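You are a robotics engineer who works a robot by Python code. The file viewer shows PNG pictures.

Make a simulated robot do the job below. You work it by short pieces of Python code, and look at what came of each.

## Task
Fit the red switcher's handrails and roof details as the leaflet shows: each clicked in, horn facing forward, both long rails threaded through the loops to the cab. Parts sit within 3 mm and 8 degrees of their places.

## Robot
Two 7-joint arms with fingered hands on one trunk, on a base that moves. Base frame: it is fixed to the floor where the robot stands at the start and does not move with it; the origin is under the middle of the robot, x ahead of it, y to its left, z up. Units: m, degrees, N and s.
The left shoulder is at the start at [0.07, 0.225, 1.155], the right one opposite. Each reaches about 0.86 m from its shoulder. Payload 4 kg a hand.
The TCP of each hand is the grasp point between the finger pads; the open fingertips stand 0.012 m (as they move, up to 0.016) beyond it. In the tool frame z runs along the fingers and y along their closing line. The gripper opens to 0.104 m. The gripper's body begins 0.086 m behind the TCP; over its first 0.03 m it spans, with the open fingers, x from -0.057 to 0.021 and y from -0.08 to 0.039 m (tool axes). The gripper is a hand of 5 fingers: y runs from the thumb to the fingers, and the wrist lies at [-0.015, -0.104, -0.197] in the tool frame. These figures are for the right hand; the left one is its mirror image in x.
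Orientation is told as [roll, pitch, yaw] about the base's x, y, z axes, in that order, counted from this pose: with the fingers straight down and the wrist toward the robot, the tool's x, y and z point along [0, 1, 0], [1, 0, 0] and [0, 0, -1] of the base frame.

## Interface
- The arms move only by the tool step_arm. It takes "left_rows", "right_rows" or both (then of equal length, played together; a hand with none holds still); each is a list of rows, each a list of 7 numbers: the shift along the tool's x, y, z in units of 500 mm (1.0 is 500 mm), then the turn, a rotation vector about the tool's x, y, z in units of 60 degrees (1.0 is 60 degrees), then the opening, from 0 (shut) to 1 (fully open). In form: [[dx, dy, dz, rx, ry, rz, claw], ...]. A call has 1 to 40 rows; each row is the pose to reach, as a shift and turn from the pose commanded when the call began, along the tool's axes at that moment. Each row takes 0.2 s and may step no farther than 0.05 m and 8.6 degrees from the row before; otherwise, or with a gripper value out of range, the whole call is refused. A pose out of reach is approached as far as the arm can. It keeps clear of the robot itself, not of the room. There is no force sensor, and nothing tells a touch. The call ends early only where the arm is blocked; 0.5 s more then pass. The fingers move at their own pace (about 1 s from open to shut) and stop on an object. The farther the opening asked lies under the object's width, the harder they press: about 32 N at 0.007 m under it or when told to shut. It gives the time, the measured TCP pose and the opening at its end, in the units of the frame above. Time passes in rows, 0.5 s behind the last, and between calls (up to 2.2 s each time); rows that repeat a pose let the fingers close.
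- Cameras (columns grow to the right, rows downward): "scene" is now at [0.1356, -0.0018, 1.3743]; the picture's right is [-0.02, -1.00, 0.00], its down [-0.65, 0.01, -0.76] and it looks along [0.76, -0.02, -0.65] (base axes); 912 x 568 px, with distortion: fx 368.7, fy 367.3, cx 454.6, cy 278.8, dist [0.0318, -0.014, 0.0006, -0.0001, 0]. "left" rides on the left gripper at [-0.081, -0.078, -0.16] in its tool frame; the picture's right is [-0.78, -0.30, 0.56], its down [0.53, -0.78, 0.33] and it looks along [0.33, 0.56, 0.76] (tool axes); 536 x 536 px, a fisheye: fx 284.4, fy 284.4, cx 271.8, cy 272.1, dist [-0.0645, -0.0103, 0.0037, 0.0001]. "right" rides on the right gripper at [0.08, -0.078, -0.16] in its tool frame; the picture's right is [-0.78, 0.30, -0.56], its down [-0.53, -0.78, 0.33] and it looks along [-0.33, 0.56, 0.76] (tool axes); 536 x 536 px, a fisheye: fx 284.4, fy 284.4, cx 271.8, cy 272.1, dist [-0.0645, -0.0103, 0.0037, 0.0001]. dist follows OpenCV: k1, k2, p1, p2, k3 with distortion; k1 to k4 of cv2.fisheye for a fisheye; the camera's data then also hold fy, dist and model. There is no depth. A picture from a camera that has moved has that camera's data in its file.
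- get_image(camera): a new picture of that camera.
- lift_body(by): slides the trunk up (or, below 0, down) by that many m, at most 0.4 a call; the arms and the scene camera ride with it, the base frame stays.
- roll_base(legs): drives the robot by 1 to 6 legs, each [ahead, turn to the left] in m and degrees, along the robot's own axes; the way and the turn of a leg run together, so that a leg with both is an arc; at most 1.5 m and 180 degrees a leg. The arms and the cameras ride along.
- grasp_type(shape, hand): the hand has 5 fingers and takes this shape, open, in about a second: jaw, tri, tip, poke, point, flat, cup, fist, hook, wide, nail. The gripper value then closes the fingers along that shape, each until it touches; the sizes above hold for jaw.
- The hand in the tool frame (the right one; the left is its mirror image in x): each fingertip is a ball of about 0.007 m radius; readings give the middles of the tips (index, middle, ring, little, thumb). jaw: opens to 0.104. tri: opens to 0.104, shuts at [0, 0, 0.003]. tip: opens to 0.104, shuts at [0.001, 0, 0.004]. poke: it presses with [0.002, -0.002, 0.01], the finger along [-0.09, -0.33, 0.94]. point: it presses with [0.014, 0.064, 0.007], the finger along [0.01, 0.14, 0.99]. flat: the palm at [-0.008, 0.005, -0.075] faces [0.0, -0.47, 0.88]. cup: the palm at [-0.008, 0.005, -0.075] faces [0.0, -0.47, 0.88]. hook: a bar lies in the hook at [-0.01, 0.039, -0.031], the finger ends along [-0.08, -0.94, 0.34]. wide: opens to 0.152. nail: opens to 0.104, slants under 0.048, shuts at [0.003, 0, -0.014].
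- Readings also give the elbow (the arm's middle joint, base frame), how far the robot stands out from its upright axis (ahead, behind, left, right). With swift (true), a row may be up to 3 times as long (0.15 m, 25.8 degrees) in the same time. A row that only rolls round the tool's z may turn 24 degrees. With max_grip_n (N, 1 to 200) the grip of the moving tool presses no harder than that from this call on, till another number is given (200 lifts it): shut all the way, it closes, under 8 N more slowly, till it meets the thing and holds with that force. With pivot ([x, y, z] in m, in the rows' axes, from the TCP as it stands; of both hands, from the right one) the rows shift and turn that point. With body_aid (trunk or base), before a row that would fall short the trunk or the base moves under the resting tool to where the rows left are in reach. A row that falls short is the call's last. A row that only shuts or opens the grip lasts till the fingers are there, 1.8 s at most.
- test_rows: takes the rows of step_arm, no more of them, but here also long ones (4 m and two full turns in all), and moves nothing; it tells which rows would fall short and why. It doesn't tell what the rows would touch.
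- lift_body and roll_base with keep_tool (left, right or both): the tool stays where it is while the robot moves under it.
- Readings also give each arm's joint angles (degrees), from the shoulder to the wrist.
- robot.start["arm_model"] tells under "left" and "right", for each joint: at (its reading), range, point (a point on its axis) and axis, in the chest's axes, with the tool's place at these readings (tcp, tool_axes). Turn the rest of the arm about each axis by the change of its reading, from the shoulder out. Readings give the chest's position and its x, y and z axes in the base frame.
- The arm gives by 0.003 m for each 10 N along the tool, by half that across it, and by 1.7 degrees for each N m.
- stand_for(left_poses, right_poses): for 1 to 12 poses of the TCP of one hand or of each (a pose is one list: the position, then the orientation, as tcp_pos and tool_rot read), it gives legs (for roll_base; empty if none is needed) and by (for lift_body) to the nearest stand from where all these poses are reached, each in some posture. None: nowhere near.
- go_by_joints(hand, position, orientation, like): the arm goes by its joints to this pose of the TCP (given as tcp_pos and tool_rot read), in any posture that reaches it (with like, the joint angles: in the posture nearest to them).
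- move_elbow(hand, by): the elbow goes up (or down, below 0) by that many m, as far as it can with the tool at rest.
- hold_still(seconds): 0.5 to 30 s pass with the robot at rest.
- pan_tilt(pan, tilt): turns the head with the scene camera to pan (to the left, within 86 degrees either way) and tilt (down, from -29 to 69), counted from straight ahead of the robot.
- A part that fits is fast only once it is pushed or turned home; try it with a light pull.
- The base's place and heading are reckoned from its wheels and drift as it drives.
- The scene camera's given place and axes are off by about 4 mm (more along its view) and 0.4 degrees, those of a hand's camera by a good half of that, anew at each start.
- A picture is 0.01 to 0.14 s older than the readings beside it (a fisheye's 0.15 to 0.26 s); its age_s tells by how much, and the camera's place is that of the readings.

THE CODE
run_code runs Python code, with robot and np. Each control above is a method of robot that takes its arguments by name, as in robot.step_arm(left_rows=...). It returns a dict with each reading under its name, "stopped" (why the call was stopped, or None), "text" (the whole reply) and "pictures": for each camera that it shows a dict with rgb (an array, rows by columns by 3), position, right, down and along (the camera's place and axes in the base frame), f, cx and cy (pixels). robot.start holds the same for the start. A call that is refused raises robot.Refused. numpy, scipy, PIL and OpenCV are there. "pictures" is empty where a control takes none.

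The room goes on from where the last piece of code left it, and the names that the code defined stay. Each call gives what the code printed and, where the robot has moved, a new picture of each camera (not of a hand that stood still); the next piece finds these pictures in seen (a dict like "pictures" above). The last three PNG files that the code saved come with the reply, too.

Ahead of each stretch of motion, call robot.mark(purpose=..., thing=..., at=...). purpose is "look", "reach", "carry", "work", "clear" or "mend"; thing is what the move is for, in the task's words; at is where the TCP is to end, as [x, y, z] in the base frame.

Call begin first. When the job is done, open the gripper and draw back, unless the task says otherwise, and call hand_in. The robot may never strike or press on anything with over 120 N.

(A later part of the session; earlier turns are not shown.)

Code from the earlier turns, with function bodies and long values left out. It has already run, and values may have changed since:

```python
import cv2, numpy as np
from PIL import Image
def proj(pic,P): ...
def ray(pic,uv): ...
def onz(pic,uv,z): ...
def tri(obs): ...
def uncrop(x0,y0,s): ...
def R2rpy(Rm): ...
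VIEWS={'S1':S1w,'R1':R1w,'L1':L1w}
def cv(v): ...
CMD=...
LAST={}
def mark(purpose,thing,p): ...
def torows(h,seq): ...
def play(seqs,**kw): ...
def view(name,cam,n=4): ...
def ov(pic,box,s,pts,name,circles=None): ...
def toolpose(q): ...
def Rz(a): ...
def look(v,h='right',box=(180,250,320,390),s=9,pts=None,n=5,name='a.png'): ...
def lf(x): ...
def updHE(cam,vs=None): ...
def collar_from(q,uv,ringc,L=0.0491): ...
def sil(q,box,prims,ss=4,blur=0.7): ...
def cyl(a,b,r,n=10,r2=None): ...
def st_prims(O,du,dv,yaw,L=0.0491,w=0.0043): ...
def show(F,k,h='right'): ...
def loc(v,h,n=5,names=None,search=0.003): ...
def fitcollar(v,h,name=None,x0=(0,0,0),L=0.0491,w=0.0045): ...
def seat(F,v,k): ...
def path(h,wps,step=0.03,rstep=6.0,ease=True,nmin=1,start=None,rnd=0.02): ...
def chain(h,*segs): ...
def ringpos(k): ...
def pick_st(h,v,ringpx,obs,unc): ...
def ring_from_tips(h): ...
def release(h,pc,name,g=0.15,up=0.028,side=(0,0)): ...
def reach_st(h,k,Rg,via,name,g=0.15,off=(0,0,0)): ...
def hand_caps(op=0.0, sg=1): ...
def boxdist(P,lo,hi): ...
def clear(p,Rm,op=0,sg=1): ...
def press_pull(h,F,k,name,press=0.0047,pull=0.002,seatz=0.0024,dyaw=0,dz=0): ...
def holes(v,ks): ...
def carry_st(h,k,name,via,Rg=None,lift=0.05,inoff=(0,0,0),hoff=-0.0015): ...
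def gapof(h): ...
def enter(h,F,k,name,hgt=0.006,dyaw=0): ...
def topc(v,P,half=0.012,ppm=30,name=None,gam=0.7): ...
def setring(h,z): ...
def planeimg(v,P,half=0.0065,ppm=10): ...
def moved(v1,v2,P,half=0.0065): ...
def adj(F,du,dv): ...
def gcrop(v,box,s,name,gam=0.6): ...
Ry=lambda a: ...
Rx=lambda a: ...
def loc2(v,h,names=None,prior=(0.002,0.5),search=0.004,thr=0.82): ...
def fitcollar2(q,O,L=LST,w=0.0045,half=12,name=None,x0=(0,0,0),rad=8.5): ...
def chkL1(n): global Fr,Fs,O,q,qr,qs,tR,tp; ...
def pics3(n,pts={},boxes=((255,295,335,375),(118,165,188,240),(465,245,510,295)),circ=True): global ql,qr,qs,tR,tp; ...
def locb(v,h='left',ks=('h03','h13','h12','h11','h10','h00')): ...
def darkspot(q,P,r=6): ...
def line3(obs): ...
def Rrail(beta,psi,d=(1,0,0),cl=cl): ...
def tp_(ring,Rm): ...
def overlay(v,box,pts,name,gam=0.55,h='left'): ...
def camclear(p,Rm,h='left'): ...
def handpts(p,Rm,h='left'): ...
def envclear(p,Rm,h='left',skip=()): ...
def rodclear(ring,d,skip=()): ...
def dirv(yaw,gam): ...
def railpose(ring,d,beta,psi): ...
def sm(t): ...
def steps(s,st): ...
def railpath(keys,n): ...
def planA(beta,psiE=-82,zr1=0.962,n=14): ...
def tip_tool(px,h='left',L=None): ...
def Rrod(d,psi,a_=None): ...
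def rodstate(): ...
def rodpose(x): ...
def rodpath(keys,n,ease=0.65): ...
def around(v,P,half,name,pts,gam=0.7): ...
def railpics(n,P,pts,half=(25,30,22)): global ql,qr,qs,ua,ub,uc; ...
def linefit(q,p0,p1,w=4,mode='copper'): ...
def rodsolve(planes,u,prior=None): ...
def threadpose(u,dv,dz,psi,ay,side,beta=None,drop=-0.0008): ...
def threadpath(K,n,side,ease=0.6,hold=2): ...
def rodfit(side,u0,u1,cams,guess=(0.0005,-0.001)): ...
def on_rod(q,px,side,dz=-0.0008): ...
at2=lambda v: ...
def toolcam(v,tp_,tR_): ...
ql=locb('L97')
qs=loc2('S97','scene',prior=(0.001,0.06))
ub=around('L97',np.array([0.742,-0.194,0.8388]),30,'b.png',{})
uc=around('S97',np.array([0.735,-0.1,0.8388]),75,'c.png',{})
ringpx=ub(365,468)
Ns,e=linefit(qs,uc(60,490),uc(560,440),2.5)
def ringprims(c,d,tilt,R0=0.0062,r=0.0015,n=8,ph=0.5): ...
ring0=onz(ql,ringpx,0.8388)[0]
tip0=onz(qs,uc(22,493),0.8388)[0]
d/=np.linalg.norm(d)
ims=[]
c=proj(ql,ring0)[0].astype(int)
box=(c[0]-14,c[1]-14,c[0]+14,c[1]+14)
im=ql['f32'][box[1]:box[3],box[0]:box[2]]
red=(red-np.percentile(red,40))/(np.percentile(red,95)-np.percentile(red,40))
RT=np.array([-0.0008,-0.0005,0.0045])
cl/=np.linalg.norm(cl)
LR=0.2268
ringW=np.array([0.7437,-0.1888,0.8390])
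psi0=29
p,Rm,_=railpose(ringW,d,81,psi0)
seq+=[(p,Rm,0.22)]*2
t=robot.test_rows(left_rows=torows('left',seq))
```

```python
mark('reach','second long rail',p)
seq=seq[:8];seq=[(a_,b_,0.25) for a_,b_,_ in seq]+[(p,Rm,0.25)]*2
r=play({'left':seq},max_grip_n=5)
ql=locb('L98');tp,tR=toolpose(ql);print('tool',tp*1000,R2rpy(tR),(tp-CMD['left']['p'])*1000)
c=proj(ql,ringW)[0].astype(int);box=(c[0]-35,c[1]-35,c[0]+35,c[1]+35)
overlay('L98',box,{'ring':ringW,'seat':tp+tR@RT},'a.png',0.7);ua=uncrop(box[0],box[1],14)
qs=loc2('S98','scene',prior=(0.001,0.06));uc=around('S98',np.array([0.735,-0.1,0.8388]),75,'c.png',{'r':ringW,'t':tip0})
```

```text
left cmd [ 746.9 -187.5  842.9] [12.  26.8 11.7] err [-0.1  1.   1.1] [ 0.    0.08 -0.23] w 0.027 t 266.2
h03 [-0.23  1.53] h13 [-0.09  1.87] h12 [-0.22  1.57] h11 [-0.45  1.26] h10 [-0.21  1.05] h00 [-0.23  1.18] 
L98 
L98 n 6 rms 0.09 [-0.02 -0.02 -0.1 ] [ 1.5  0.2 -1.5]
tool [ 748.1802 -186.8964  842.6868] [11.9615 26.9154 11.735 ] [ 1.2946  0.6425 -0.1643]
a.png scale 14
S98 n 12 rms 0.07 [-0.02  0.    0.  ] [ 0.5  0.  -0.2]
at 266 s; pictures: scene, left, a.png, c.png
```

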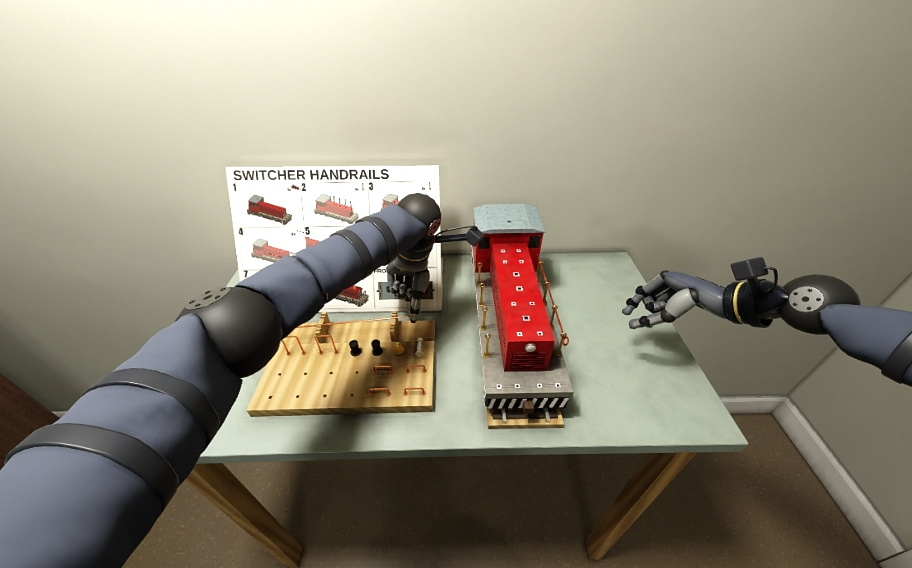

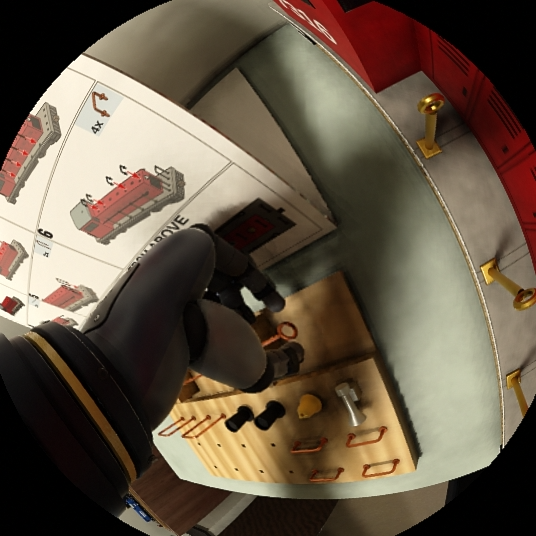

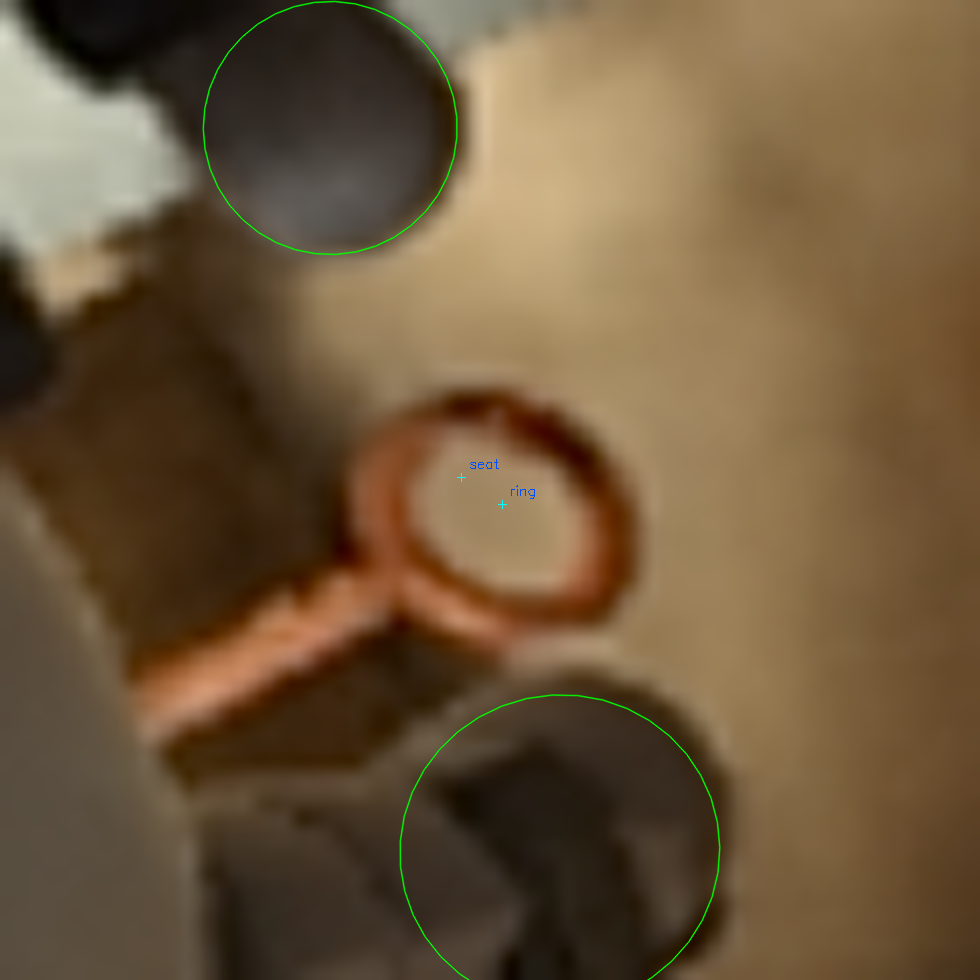

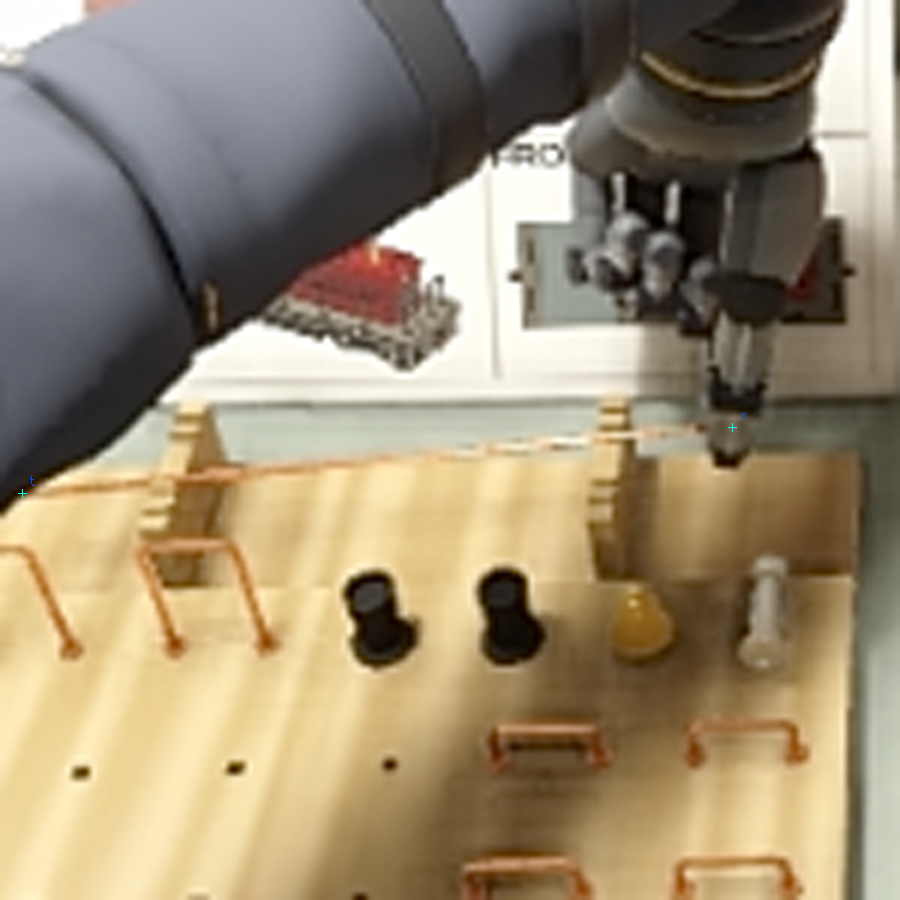

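```python
P,e=tri([(cv('L97'),ringpx),(ql,ua(492,522))]);print(P*1000,e, onz(ql,ua(492,522),0.839)*1000, 'tool',tR.T@(P-tp)*1000, tR.T@(onz(ql,ua(492,522),0.839)[0]-tp)*1000)
ring1=onz(ql,ua(492,522),0.839)[0]
ims=[]
for tilt in (-20,-5,10,25):
    Pp=ringprims(ring1,d,tilt,R0=0.00635,n=16)
    c=proj(ql,ring1)[0].astype(int);qq=dict(ql);qq['rgb']=(255*(ql['f32']/255)**0.7).astype(np.uint8)
    ims.append(ov(qq,(c[0]-15,c[1]-15,c[0]+15,c[1]+15),15,{'_%d'%i:p for i,p in enumerate(Pp)},'a.png'))
Image.fromarray(np.vstack([np.hstack(ims[:2]),np.hstack(ims[2:])])).save('a.png')
print(np.round(np.array(LAST['left_fingertips'])*1000,1))
```

```text
[ 743.2689 -189.2054  840.7854] [array([-0.2, -0. ]), array([ 0.3, -0. ])] [[ 743.0454 -187.8139  839.    ]] tool [-2.0811 -3.8458  3.7346] [-1.0276 -2.9804  5.5554]
[[ -0.9  20.    3.9]
 [  9.5  -4.3 -46.8]
 [ 25.6  -6.8 -54.3]
 [ 36.6  -8.7 -62.1]
 [  0.3 -20.8   2.8]]
at 266 s; pictures: a.png
```

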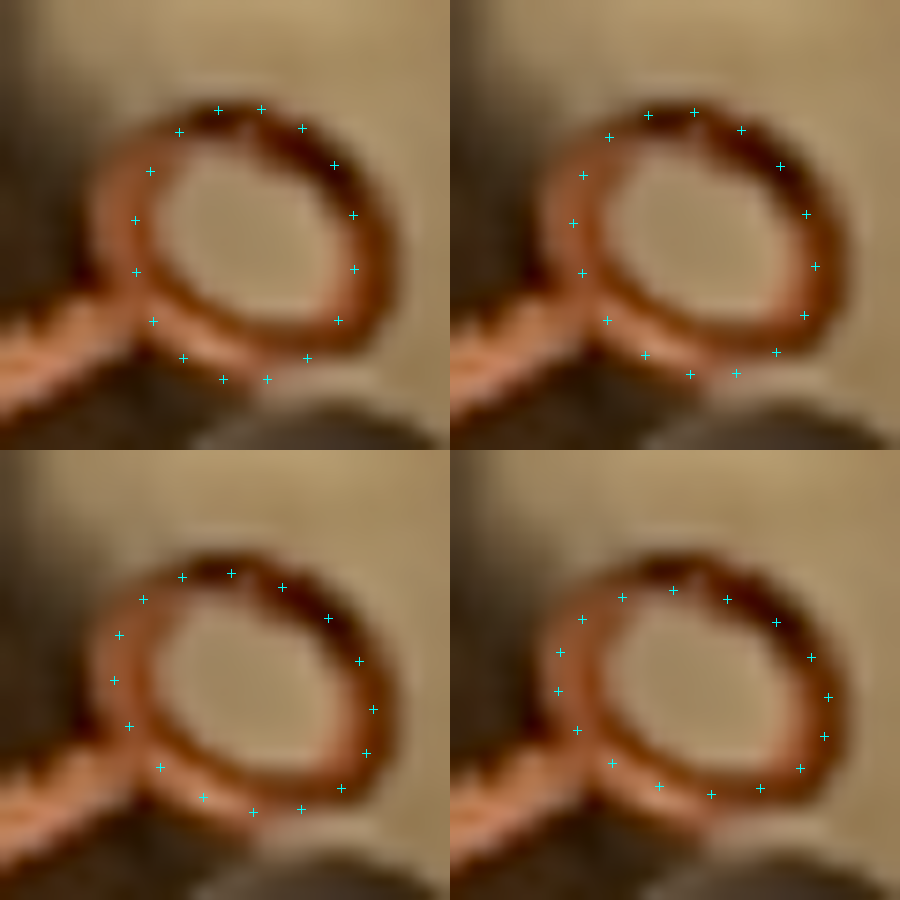

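```python
c0=CMD['left'];p=c0['p']+c0['R']@np.array([-0.0005,-0.0027,0.0]);Rm=c0['R']
mark('reach','second long rail',p)
r=play({'left':[(p,Rm,0.2),(p,Rm,0.12),(p,Rm,0),(p,Rm,0),(p,Rm,0)]},max_grip_n=5)
print(gapof('left'),np.round(np.array(LAST['left_fingertips'])[[0,4]]*1000,1))
ql=locb('L99');tp,tR=toolpose(ql);print('tool',tp*1000,R2rpy(tR),(tp-CMD['left']['p'])*1000)
c=proj(ql,ringW)[0].astype(int);box=(c[0]-35,c[1]-35,c[0]+35,c[1]+35)
overlay('L99',box,{'ring':ringW,'seat':tp+tR@RT},'a.png',0.7);ua=uncrop(box[0],box[1],14)
qs=loc2('S99','scene',prior=(0.001,0.06));uc=around('S99',np.array([0.735,-0.1,0.8388]),75,'c.png',{'r':ringW,'t':tip0})
```

```text
left cmd [ 744.6 -188.5  844. ] [12.  26.8 11.7] err [-1.2  0.7 -0.6] [-0.09  0.07 -0.19] w 0.0003 t 268.5
0.01202746856158851 [[-2.2  5.5  3.8]
 [ 0.9 -6.1  3.1]]
h03 [-0.17  1.39] h13 [-0.    1.63] h12 [-0.21  1.39] h11 [0.09 1.4 ] h10 [0.02 1.04] h00 [0.01 0.8 ] 
L99 
L99 n 6 rms 0.09 [-0.05 -0.03 -0.06] [ 2.  -0.7 -0.8]
tool [ 745.2034 -188.8511  844.2181] [11.911 26.794 11.577] [ 0.6236 -0.3341  0.2415]
a.png scale 14
S99 n 12 rms 0.07 [-0.03  0.    0.  ] [ 0.6  0.1 -0.2]
at 268 s; pictures: scene, left, a.png, c.png
```

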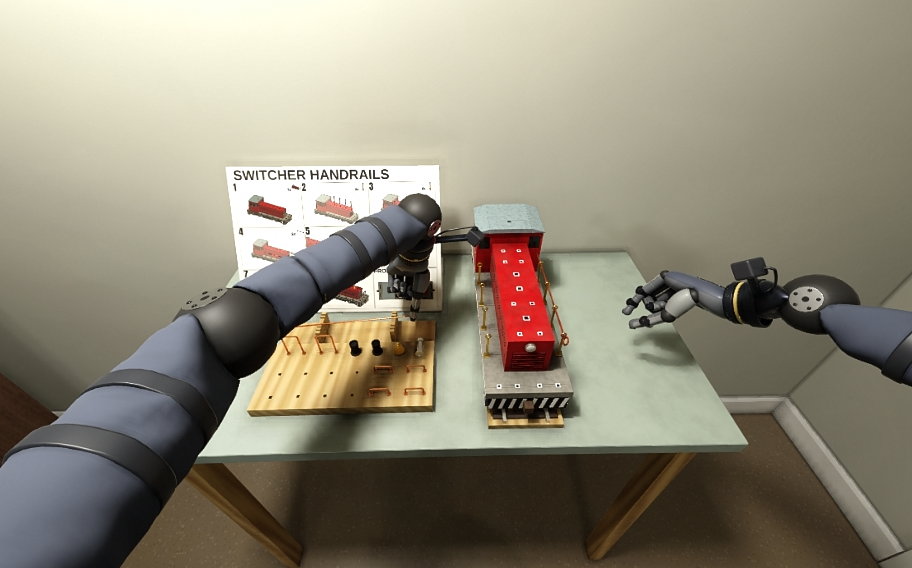

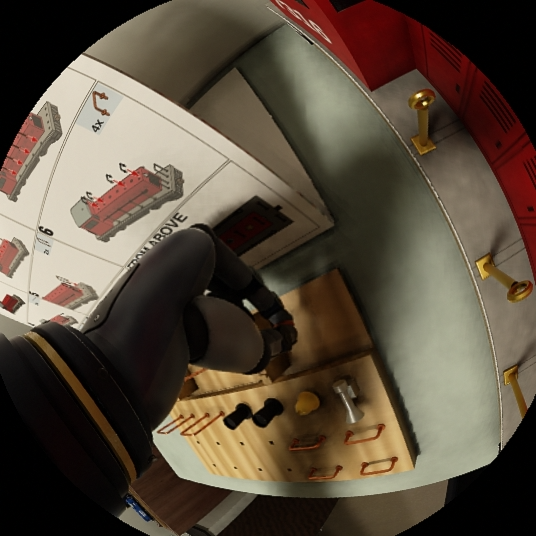

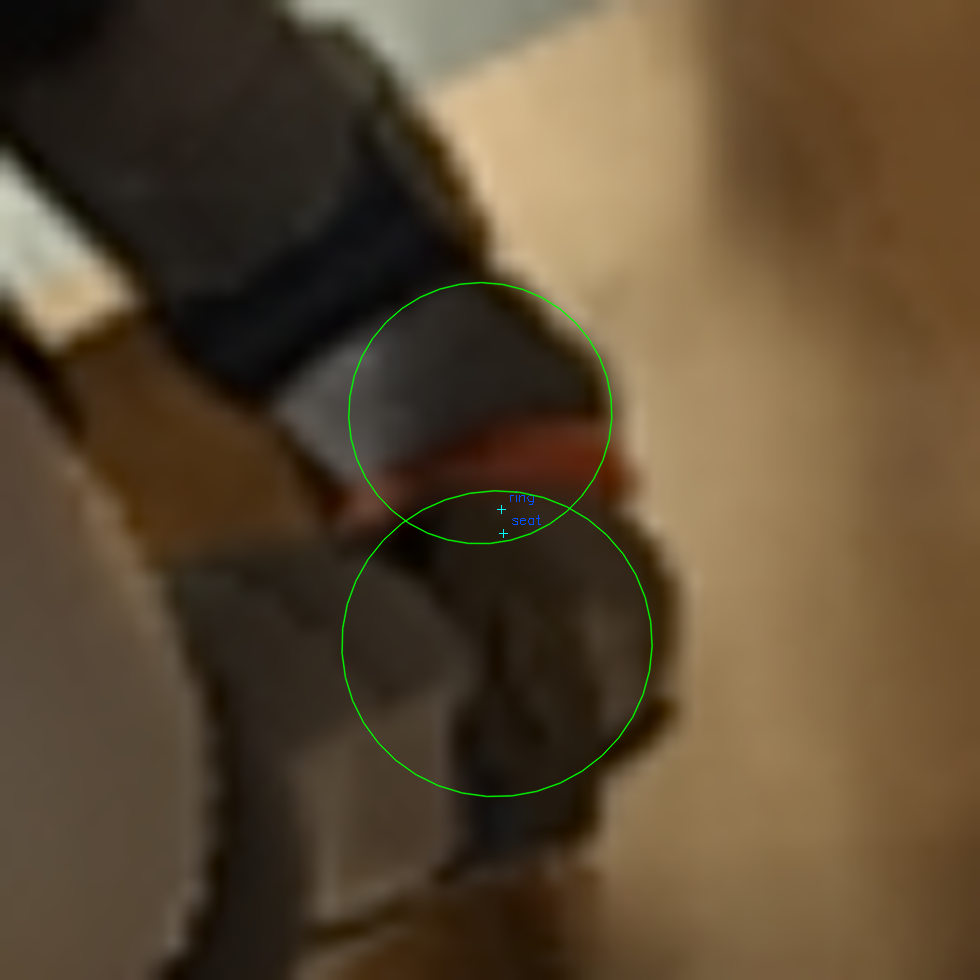

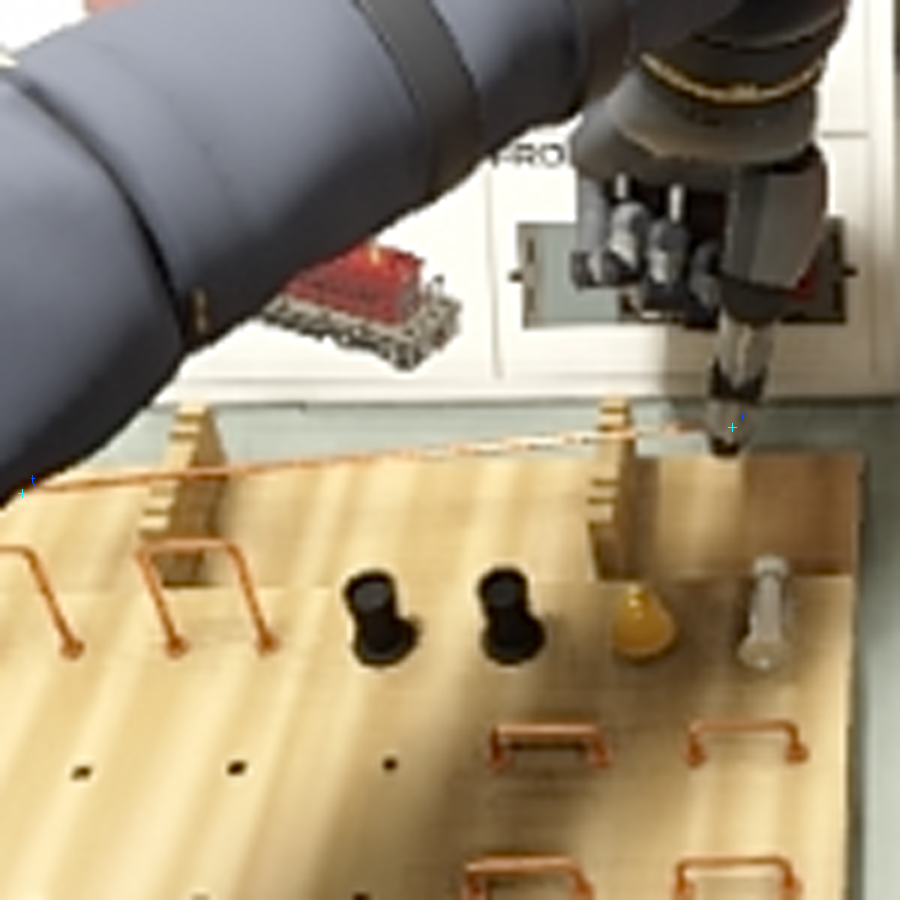

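```python
ims=[]
for v in ('L82','L83','L84','L99'):
    if v in VIEWS:
        q=VIEWS[v];im=(255*(q['f32'][300:365,255:320]/255)**0.55).astype(np.uint8);ims.append(cv2.resize(im,None,fx=7,fy=7,interpolation=cv2.INTER_CUBIC));print(v,np.round(R2rpy(q['cmd']['R']),1),q['cmd']['g'])
while len(ims)<4: ims.append(ims[-1]*0)
Image.fromarray(np.vstack([np.hstack(ims[:2]),np.hstack(ims[2:])])).save('a.png')
print([k for k in VIEWS if k[0]=='L'][-25:])
```

```text
L82 [  6.2 -14.6   9. ] 0.2
L83 [  6.2 -14.6   9. ] 0.0
L84 [ 7.8 -2.7  8.5] 0
L99 [12.  26.8 11.7] 0
['L74', 'L75', 'L76', 'L77', 'L79', 'L80', 'L81', 'L82', 'L83', 'L84', 'L85', 'L86', 'L87', 'L88', 'L89', 'L90', 'L91', 'L92', 'L93', 'L94', 'L95', 'L96', 'L97', 'L98', 'L99']
at 268 s; pictures: a.png
```

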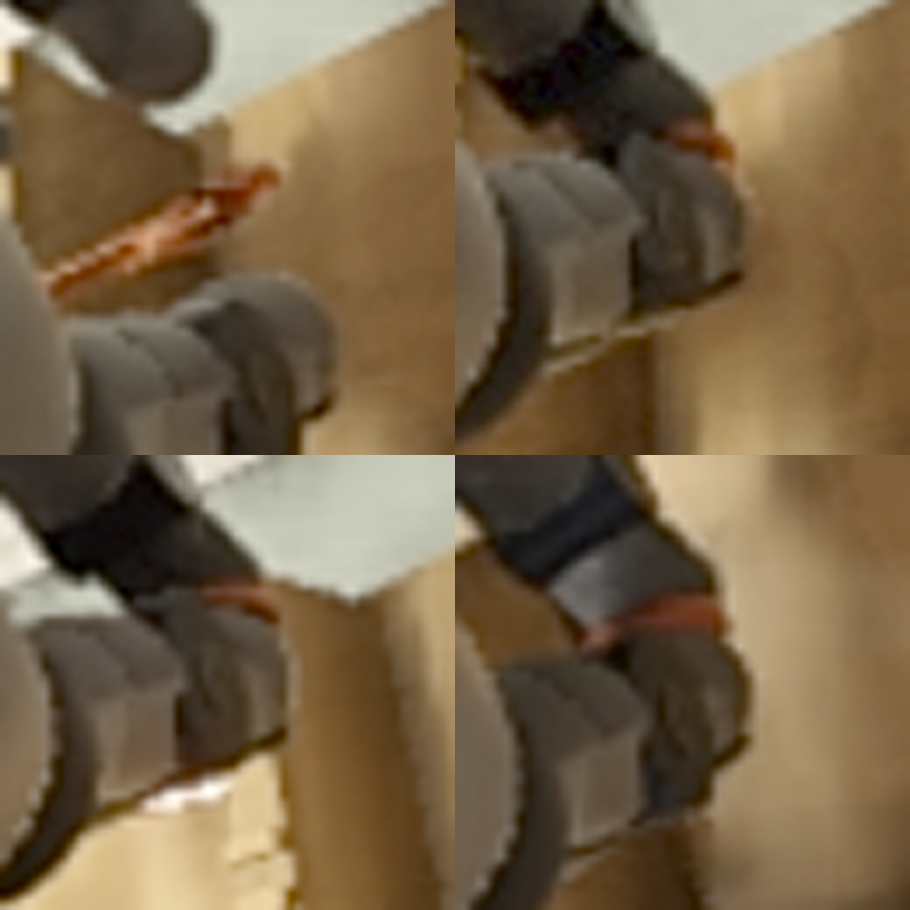

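```python
off=np.array([0.0003,-0.0003,0.0002]);RT=np.array([-0.0011,0.0012,0.0052])
c0=CMD['left'];ringW=c0['p']+off+c0['R']@RT
tipW=onz(qs,uc(40,488),0.8392)[0];d=(tipW-ringW);d/=np.linalg.norm(d);sup=ringW+d*((-0.006-ringW[1])/d[1]);Ls=np.linalg.norm(sup-ringW)
print(ringW*1000,sup*1000,Ls,d,c0['R'].T@d)
def planB(beta0,beta,psiE,zr1,n):
    A=[]
    for i in range(1,n+1):
        t=i/n;tz=sm(min(1,t*1.3));tt=0.35*t+0.65*sm(t);zr=ringW[2]+(zr1-ringW[2])*tz
        hd=-d[:2]/np.linalg.norm(d[:2]);ring=np.r_[sup[:2]+hd*np.sqrt(Ls*Ls-(zr-sup[2])**2),zr];dd=(sup-ring)/Ls
        A.append(railpose(ring,dd,beta0+(beta-beta0)*sm(min(1,t*1.3)),psi0+(psiE-psi0)*tt))
    return A,ring,dd
A,ringE,ddE=planB(81,66,-83,0.958,21)
print(steps(A,(c0['p'],c0['R'])));print(ringE*1000,ddE)
for x in A[::2]:
    e=envclear(x[0],x[1]);P,rr=handpts(x[0],x[1],'left');leaf=np.min((0.79+(P[:,2]-0.8)*0.566-P[:,0])*0.87-rr)
    print(np.round(x[0]*1000),np.round(R2rpy(x[1])),min(e.items(),key=lambda k:k[1] if k[0]!='parts' else 999),e['parts'],round(leaf*1000))
print(robot.test_rows(left_rows=torows('left',A))['text'][:300])
```

```text
[ 743.5798 -189.0833  838.8918] [726.9697  -6.     839.1484] 0.18383541058369424 [-0.0904  0.9959  0.0014] [0.9828 0.101  0.1547]
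[(1, np.float64(2.4)), (4, np.float64(3.3)), (6, np.float64(4.2)), (8, np.float64(5.0)), (9, np.float64(5.6)), (10, np.float64(6.2)), (11, np.float64(6.6)), (11, np.float64(7.0)), (11, np.float64(7.3)), (11, np.float64(7.4)), (11, np.float64(7.5)), (10, np.float64(7.4)), (9, np.float64(7.2)), (7, np.float64(6.9)), (5, np.float64(6.5)), (2, np.float64(5.9)), (0, np.float64(5.4)), (0, np.float64(4.8)), (0, np.float64(4.0)), (0, np.float64(3.2)), (0, np.float64(2.3))]
[ 739.6416 -145.6752  958.    ] [-0.0689  0.7598 -0.6465]
[ 744. -189.  845.] [12. 25. 11.] ('board', 14) -8 26
[ 744. -188.  855.] [ 9. 17. 10.] ('board', 24) -4 38
[ 743. -186.  871.] [ 5.  8. 10.] ('board', 42) 14 54
[ 741. -182.  892.] [-0. -4. 12.] ('board', 63) 35 72
[ 739. -174.  913.] [ -7. -16.  18.] ('board', 83) 55 86
[ 737. -165.  933.] [-16. -26.  28.] ('board', 102) 74 98
[ 736. -154.  949.] [-26. -33.  42.] ('hood', 113) 90 108
[ 734. -147.  958.] [-37. -38.  57.] ('stL', 99) 99 115
[ 734. -146.  959.] [-47. -42.  71.] ('stL', 65) 89 116
[ 734. -147.  958.] [-56. -44.  82.] ('stL', 38) 71 114
[ 734. -147.  958.] [-62. -45.  90.] ('stL', 21) 60 114
every row is in reach
left fingertips at the last pose, as now bent (base frame): [[0.752, 0.007, 0.961], [0.701, -0.022, 0.967], [0.686, -0.02, 0.958], [0.675, -0.018, 0.952], [0.751, 0.0, 0.953]]
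at 268 s; pictures: scene
```

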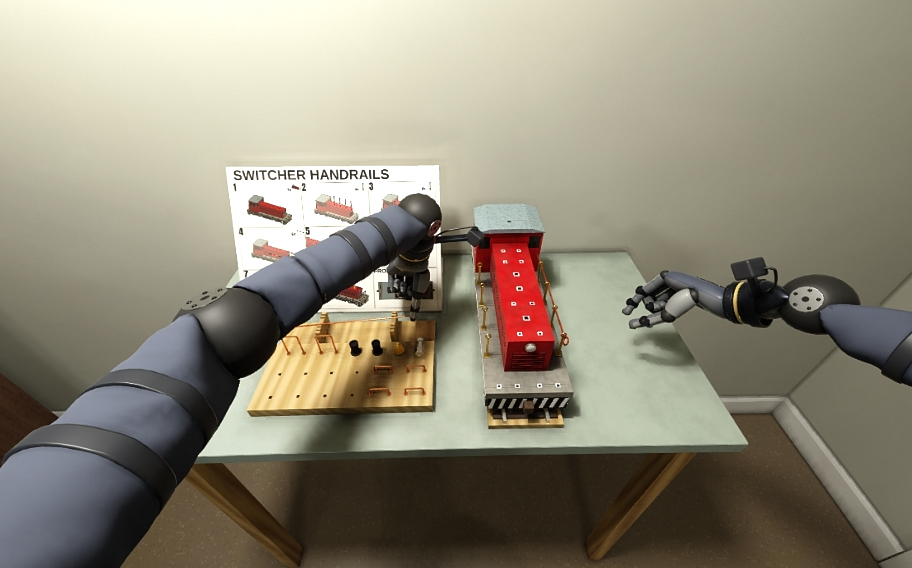

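```python
print(envclear(A[-1][0],A[-1][1]))
mark('carry','second long rail',A[-1][0])
r=play({'left':A[:4]},max_grip_n=7)
print(gapof('left'),np.round(np.array(LAST['left_fingertips'])[[0,4]]*1000,1))
view('L100','left',6);view('S100','scene',4)
gcrop('L100',(255,300,320,365),14,'a.png',0.55)
uc=around('S100',np.array([0.735,-0.1,0.8388]),75,'c.png',{'sup':sup})
```

```text
{'cab': 172, 'roof': 168, 'roof2': 182, 'hood': 26, 'table': 96, 'deck': 26, 'stL': 21, 'stR': 118, 'board': 85, 'parts': 60, 'hoops': 122}
left cmd [ 743.1 -187.4  862.4] [ 7.  12.8  9.5] err [-1.8  1.8  0.3] [-0.18 -0.41 -0.01] w 0.0003 t 269.7
0.009881801455200363 [[-1.7  3.4  3.9]
 [ 0.9 -6.1  3.1]]
at 270 s; pictures: scene, left, a.png, c.png
```

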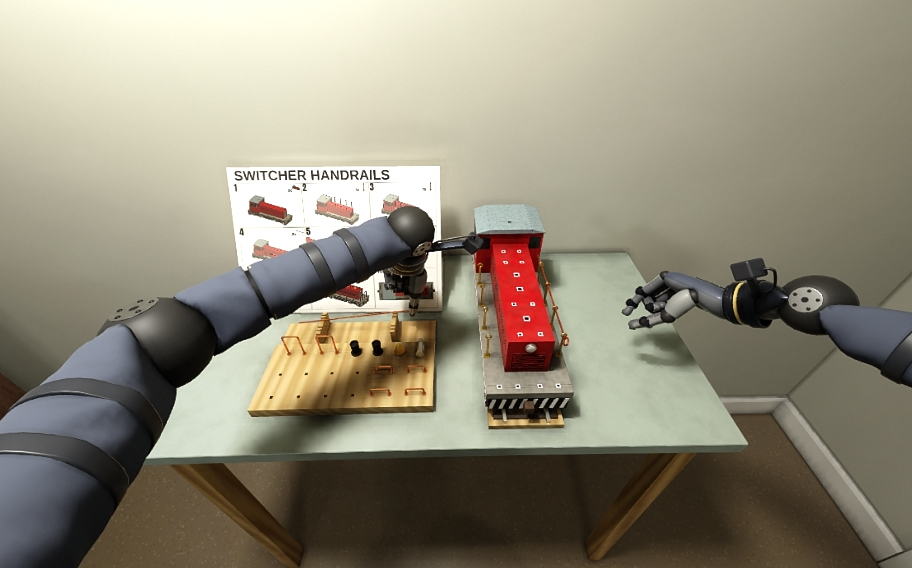

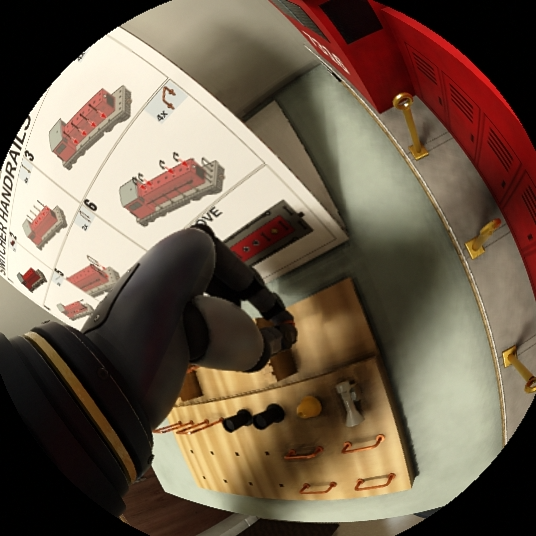

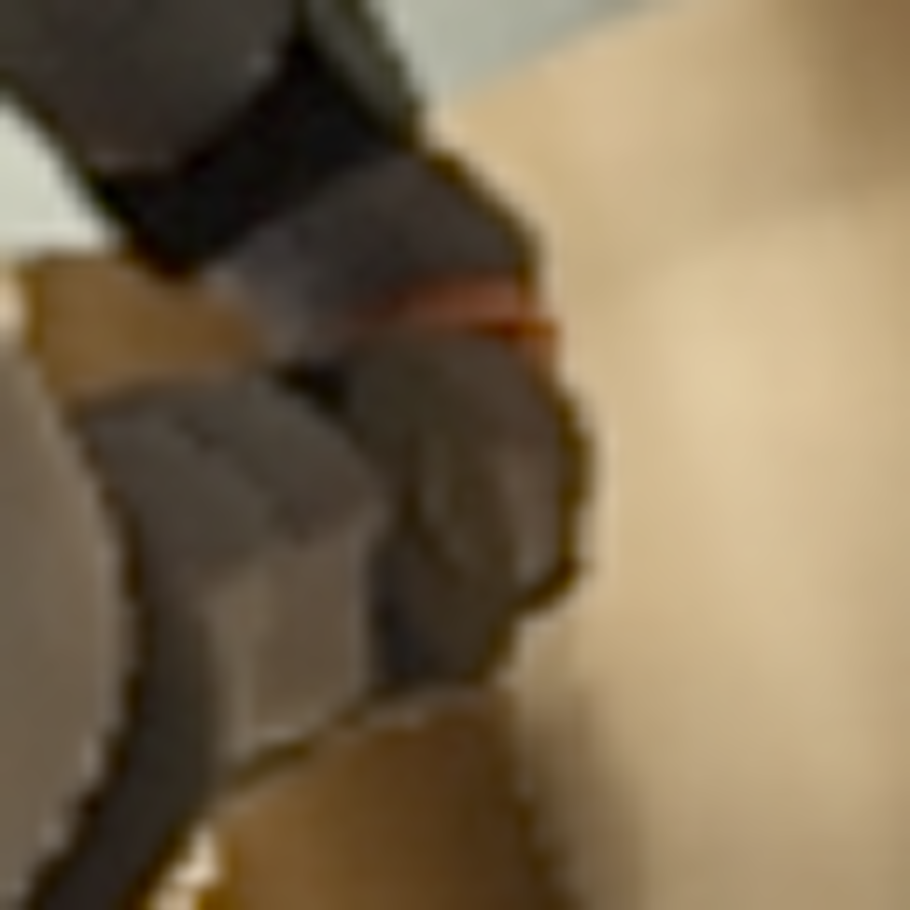

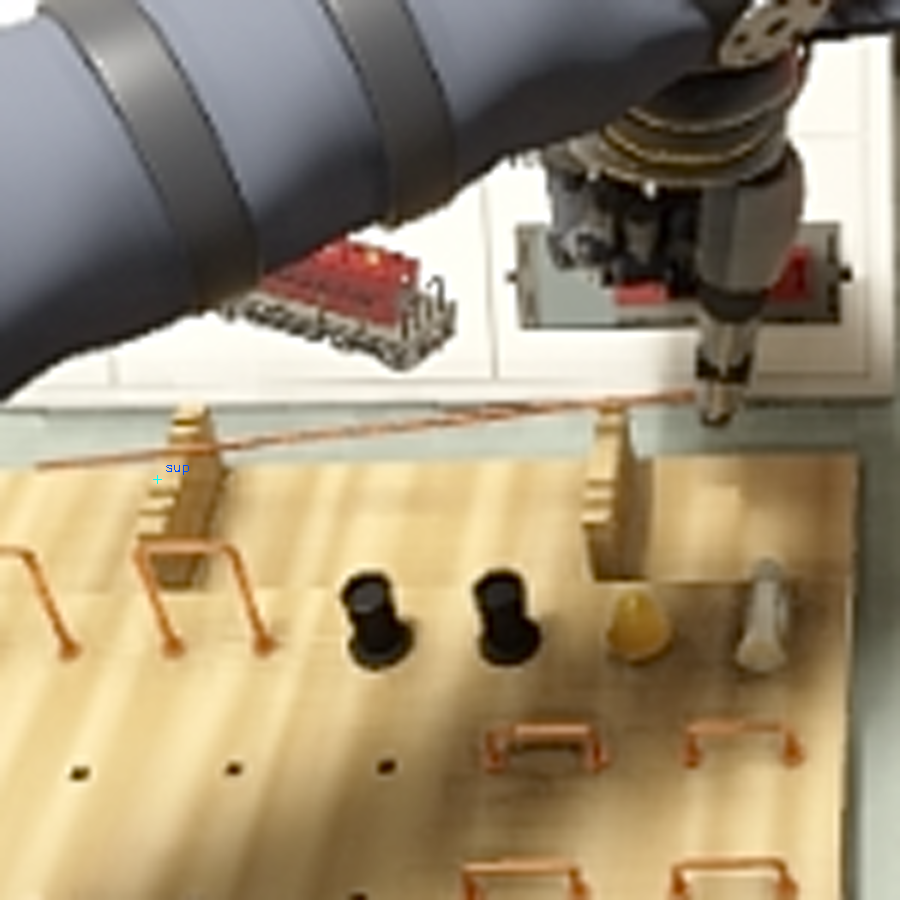

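```python
r=play({'left':A[4:]+[A[-1]]})
print(gapof('left'),np.round(np.array(LAST['left_fingertips'])[[0,4]]*1000,1))
view('L101','left',6);qs=loc2('S101','scene',prior=(0.001,0.06))
c0=CMD['left'];rg=c0['p']+off+c0['R']@RT
gcrop('L101',(130,240,370,480),4,'a.png',0.6)
uc=around('S101',np.array([0.735,-0.06,0.87]),75,'c.png',{'sup':sup,'tip':rg+ddE*LR})
```

```text
left cmd [ 734.2 -147.3  958. ] [-61.8 -44.8  90.1] err [ 0.1  1.4 -0. ] [-0.03  0.11  0.08] w 0.0003 t 273.5
0.008976636341080103 [[-1.7  3.4  3.9]
 [-1.3 -5.5  2.8]]
S101 n 14 rms 0.08 [-0.02  0.01 -0.  ] [ 0.4  0.  -0.1]
at 274 s; pictures: scene, left, a.png, c.png
```

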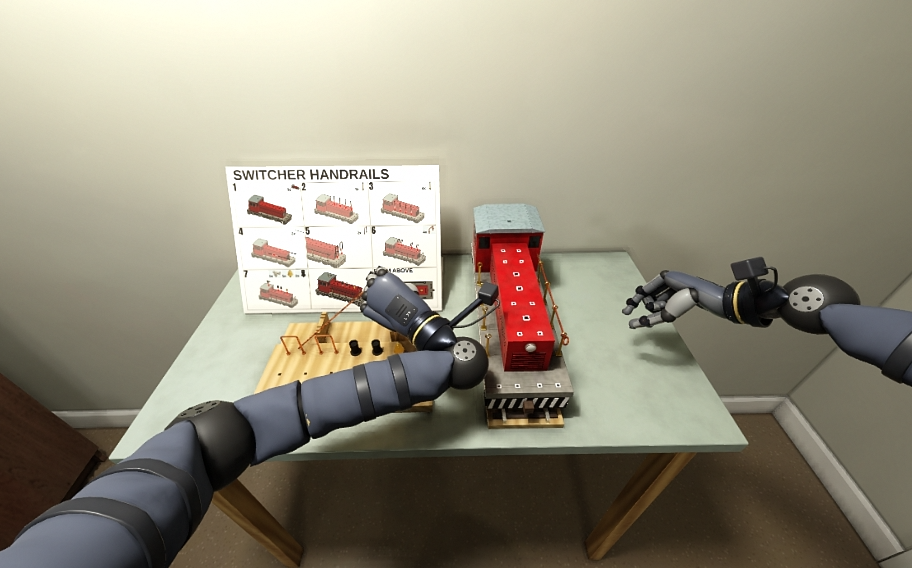

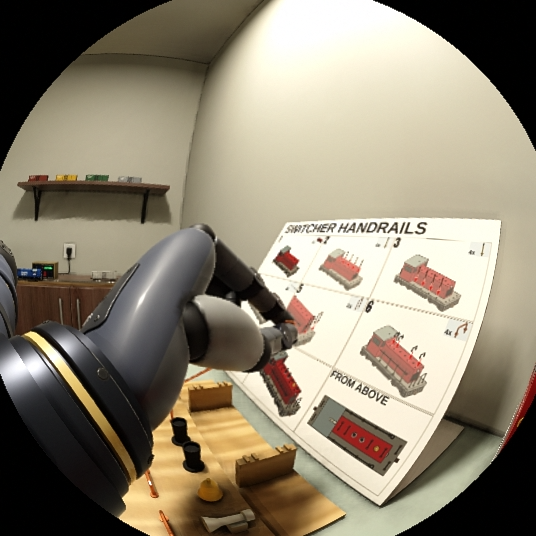

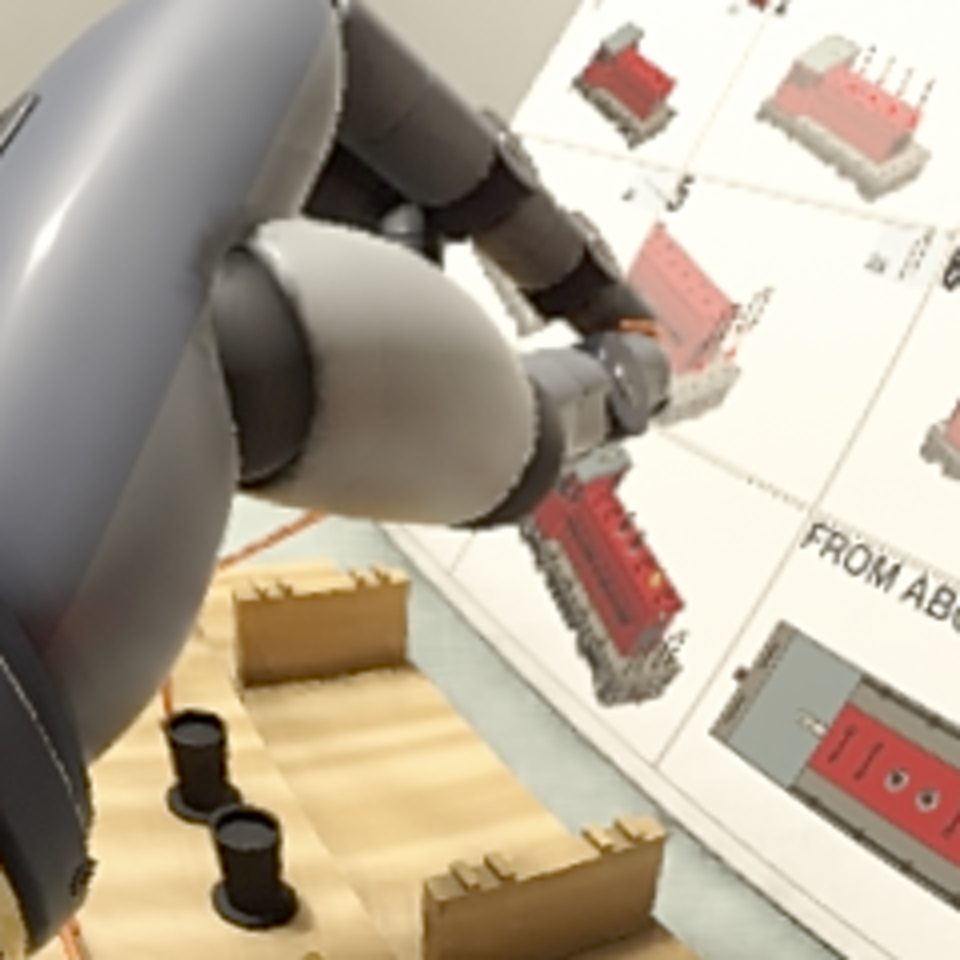

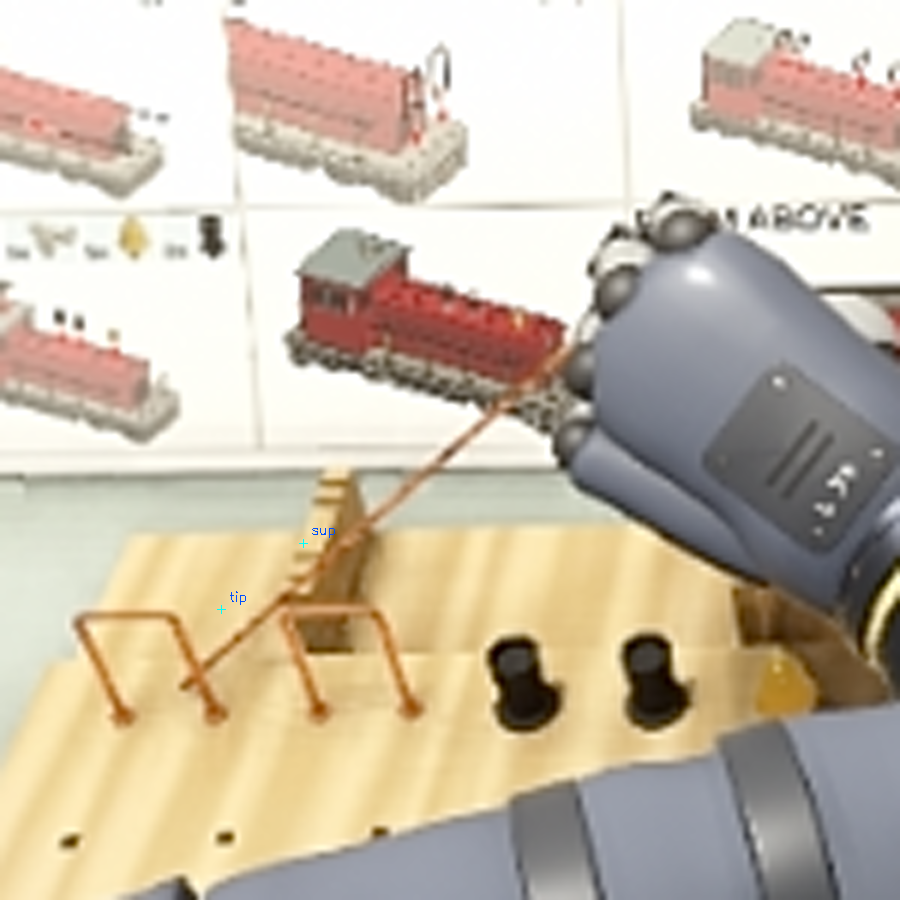

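```python
ql=cv('L101');u1=uncrop(130,240,4)
def on_sphere(q,px,C,L):
    dr=ray(q,px)[0];w=q['position']-C;b=w@dr;D=b*b-(w@w-L*L)
    return [q['position']+t*dr for t in (-b-np.sqrt(D),-b+np.sqrt(D))] if D>0 else [q['position']-b*dr]
Nl,e=linefit(ql,u1(232,560),u1(310,520),2.5);print(e)
Ns,e=linefit(qs,uc(380,515),uc(490,415),2.5);print(e)
print('ring dist to planes',Nl@(rg-ql['position'])*1000,Ns@(rg-qs['position'])*1000)
for P in on_sphere(qs,uc(185,686),rg,LR): print('tip',P*1000,Nl@(P-ql['position'])*1000,c0['R'].T@(P-rg)/LR)
dr=ray(qs,uc(185,686))[0];t=Nl@(ql['position']-qs['position'])/(Nl@dr);P=qs['position']+t*dr;print('by plane',P*1000,np.linalg.norm(P-rg),c0['R'].T@(P-rg)/np.linalg.norm(P-rg))
qr=loc2('R101','right');gcrop('R101',(0,0,536,536),2,'b.png',0.7)
uc2=around('S101',P,22,'c.png',{'tip':P})
print(rg*1000)
```

```text
0.08890790776286994
0.06686592960853942
ring dist to planes 0.8389388443780514 2.458708193262001
tip [ 530.4527  -74.7447 1009.4499] 155.06025429220816 [ 0.4887  0.3832 -0.7838]
tip [686.4137  25.0834 818.5492] -1.6209878491565355 [0.9627 0.1008 0.2509]
by plane [684.8001  24.0506 820.5242] 0.2251977544059396 [0.9647 0.1045 0.2419]
R101 n 10 rms 0.05 [-0.01  0.06 -0.05] [-0.3  0.4 -1.2]
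[ 739.6416 -145.6752  958.    ]
at 274 s; pictures: b.png, c.png
```

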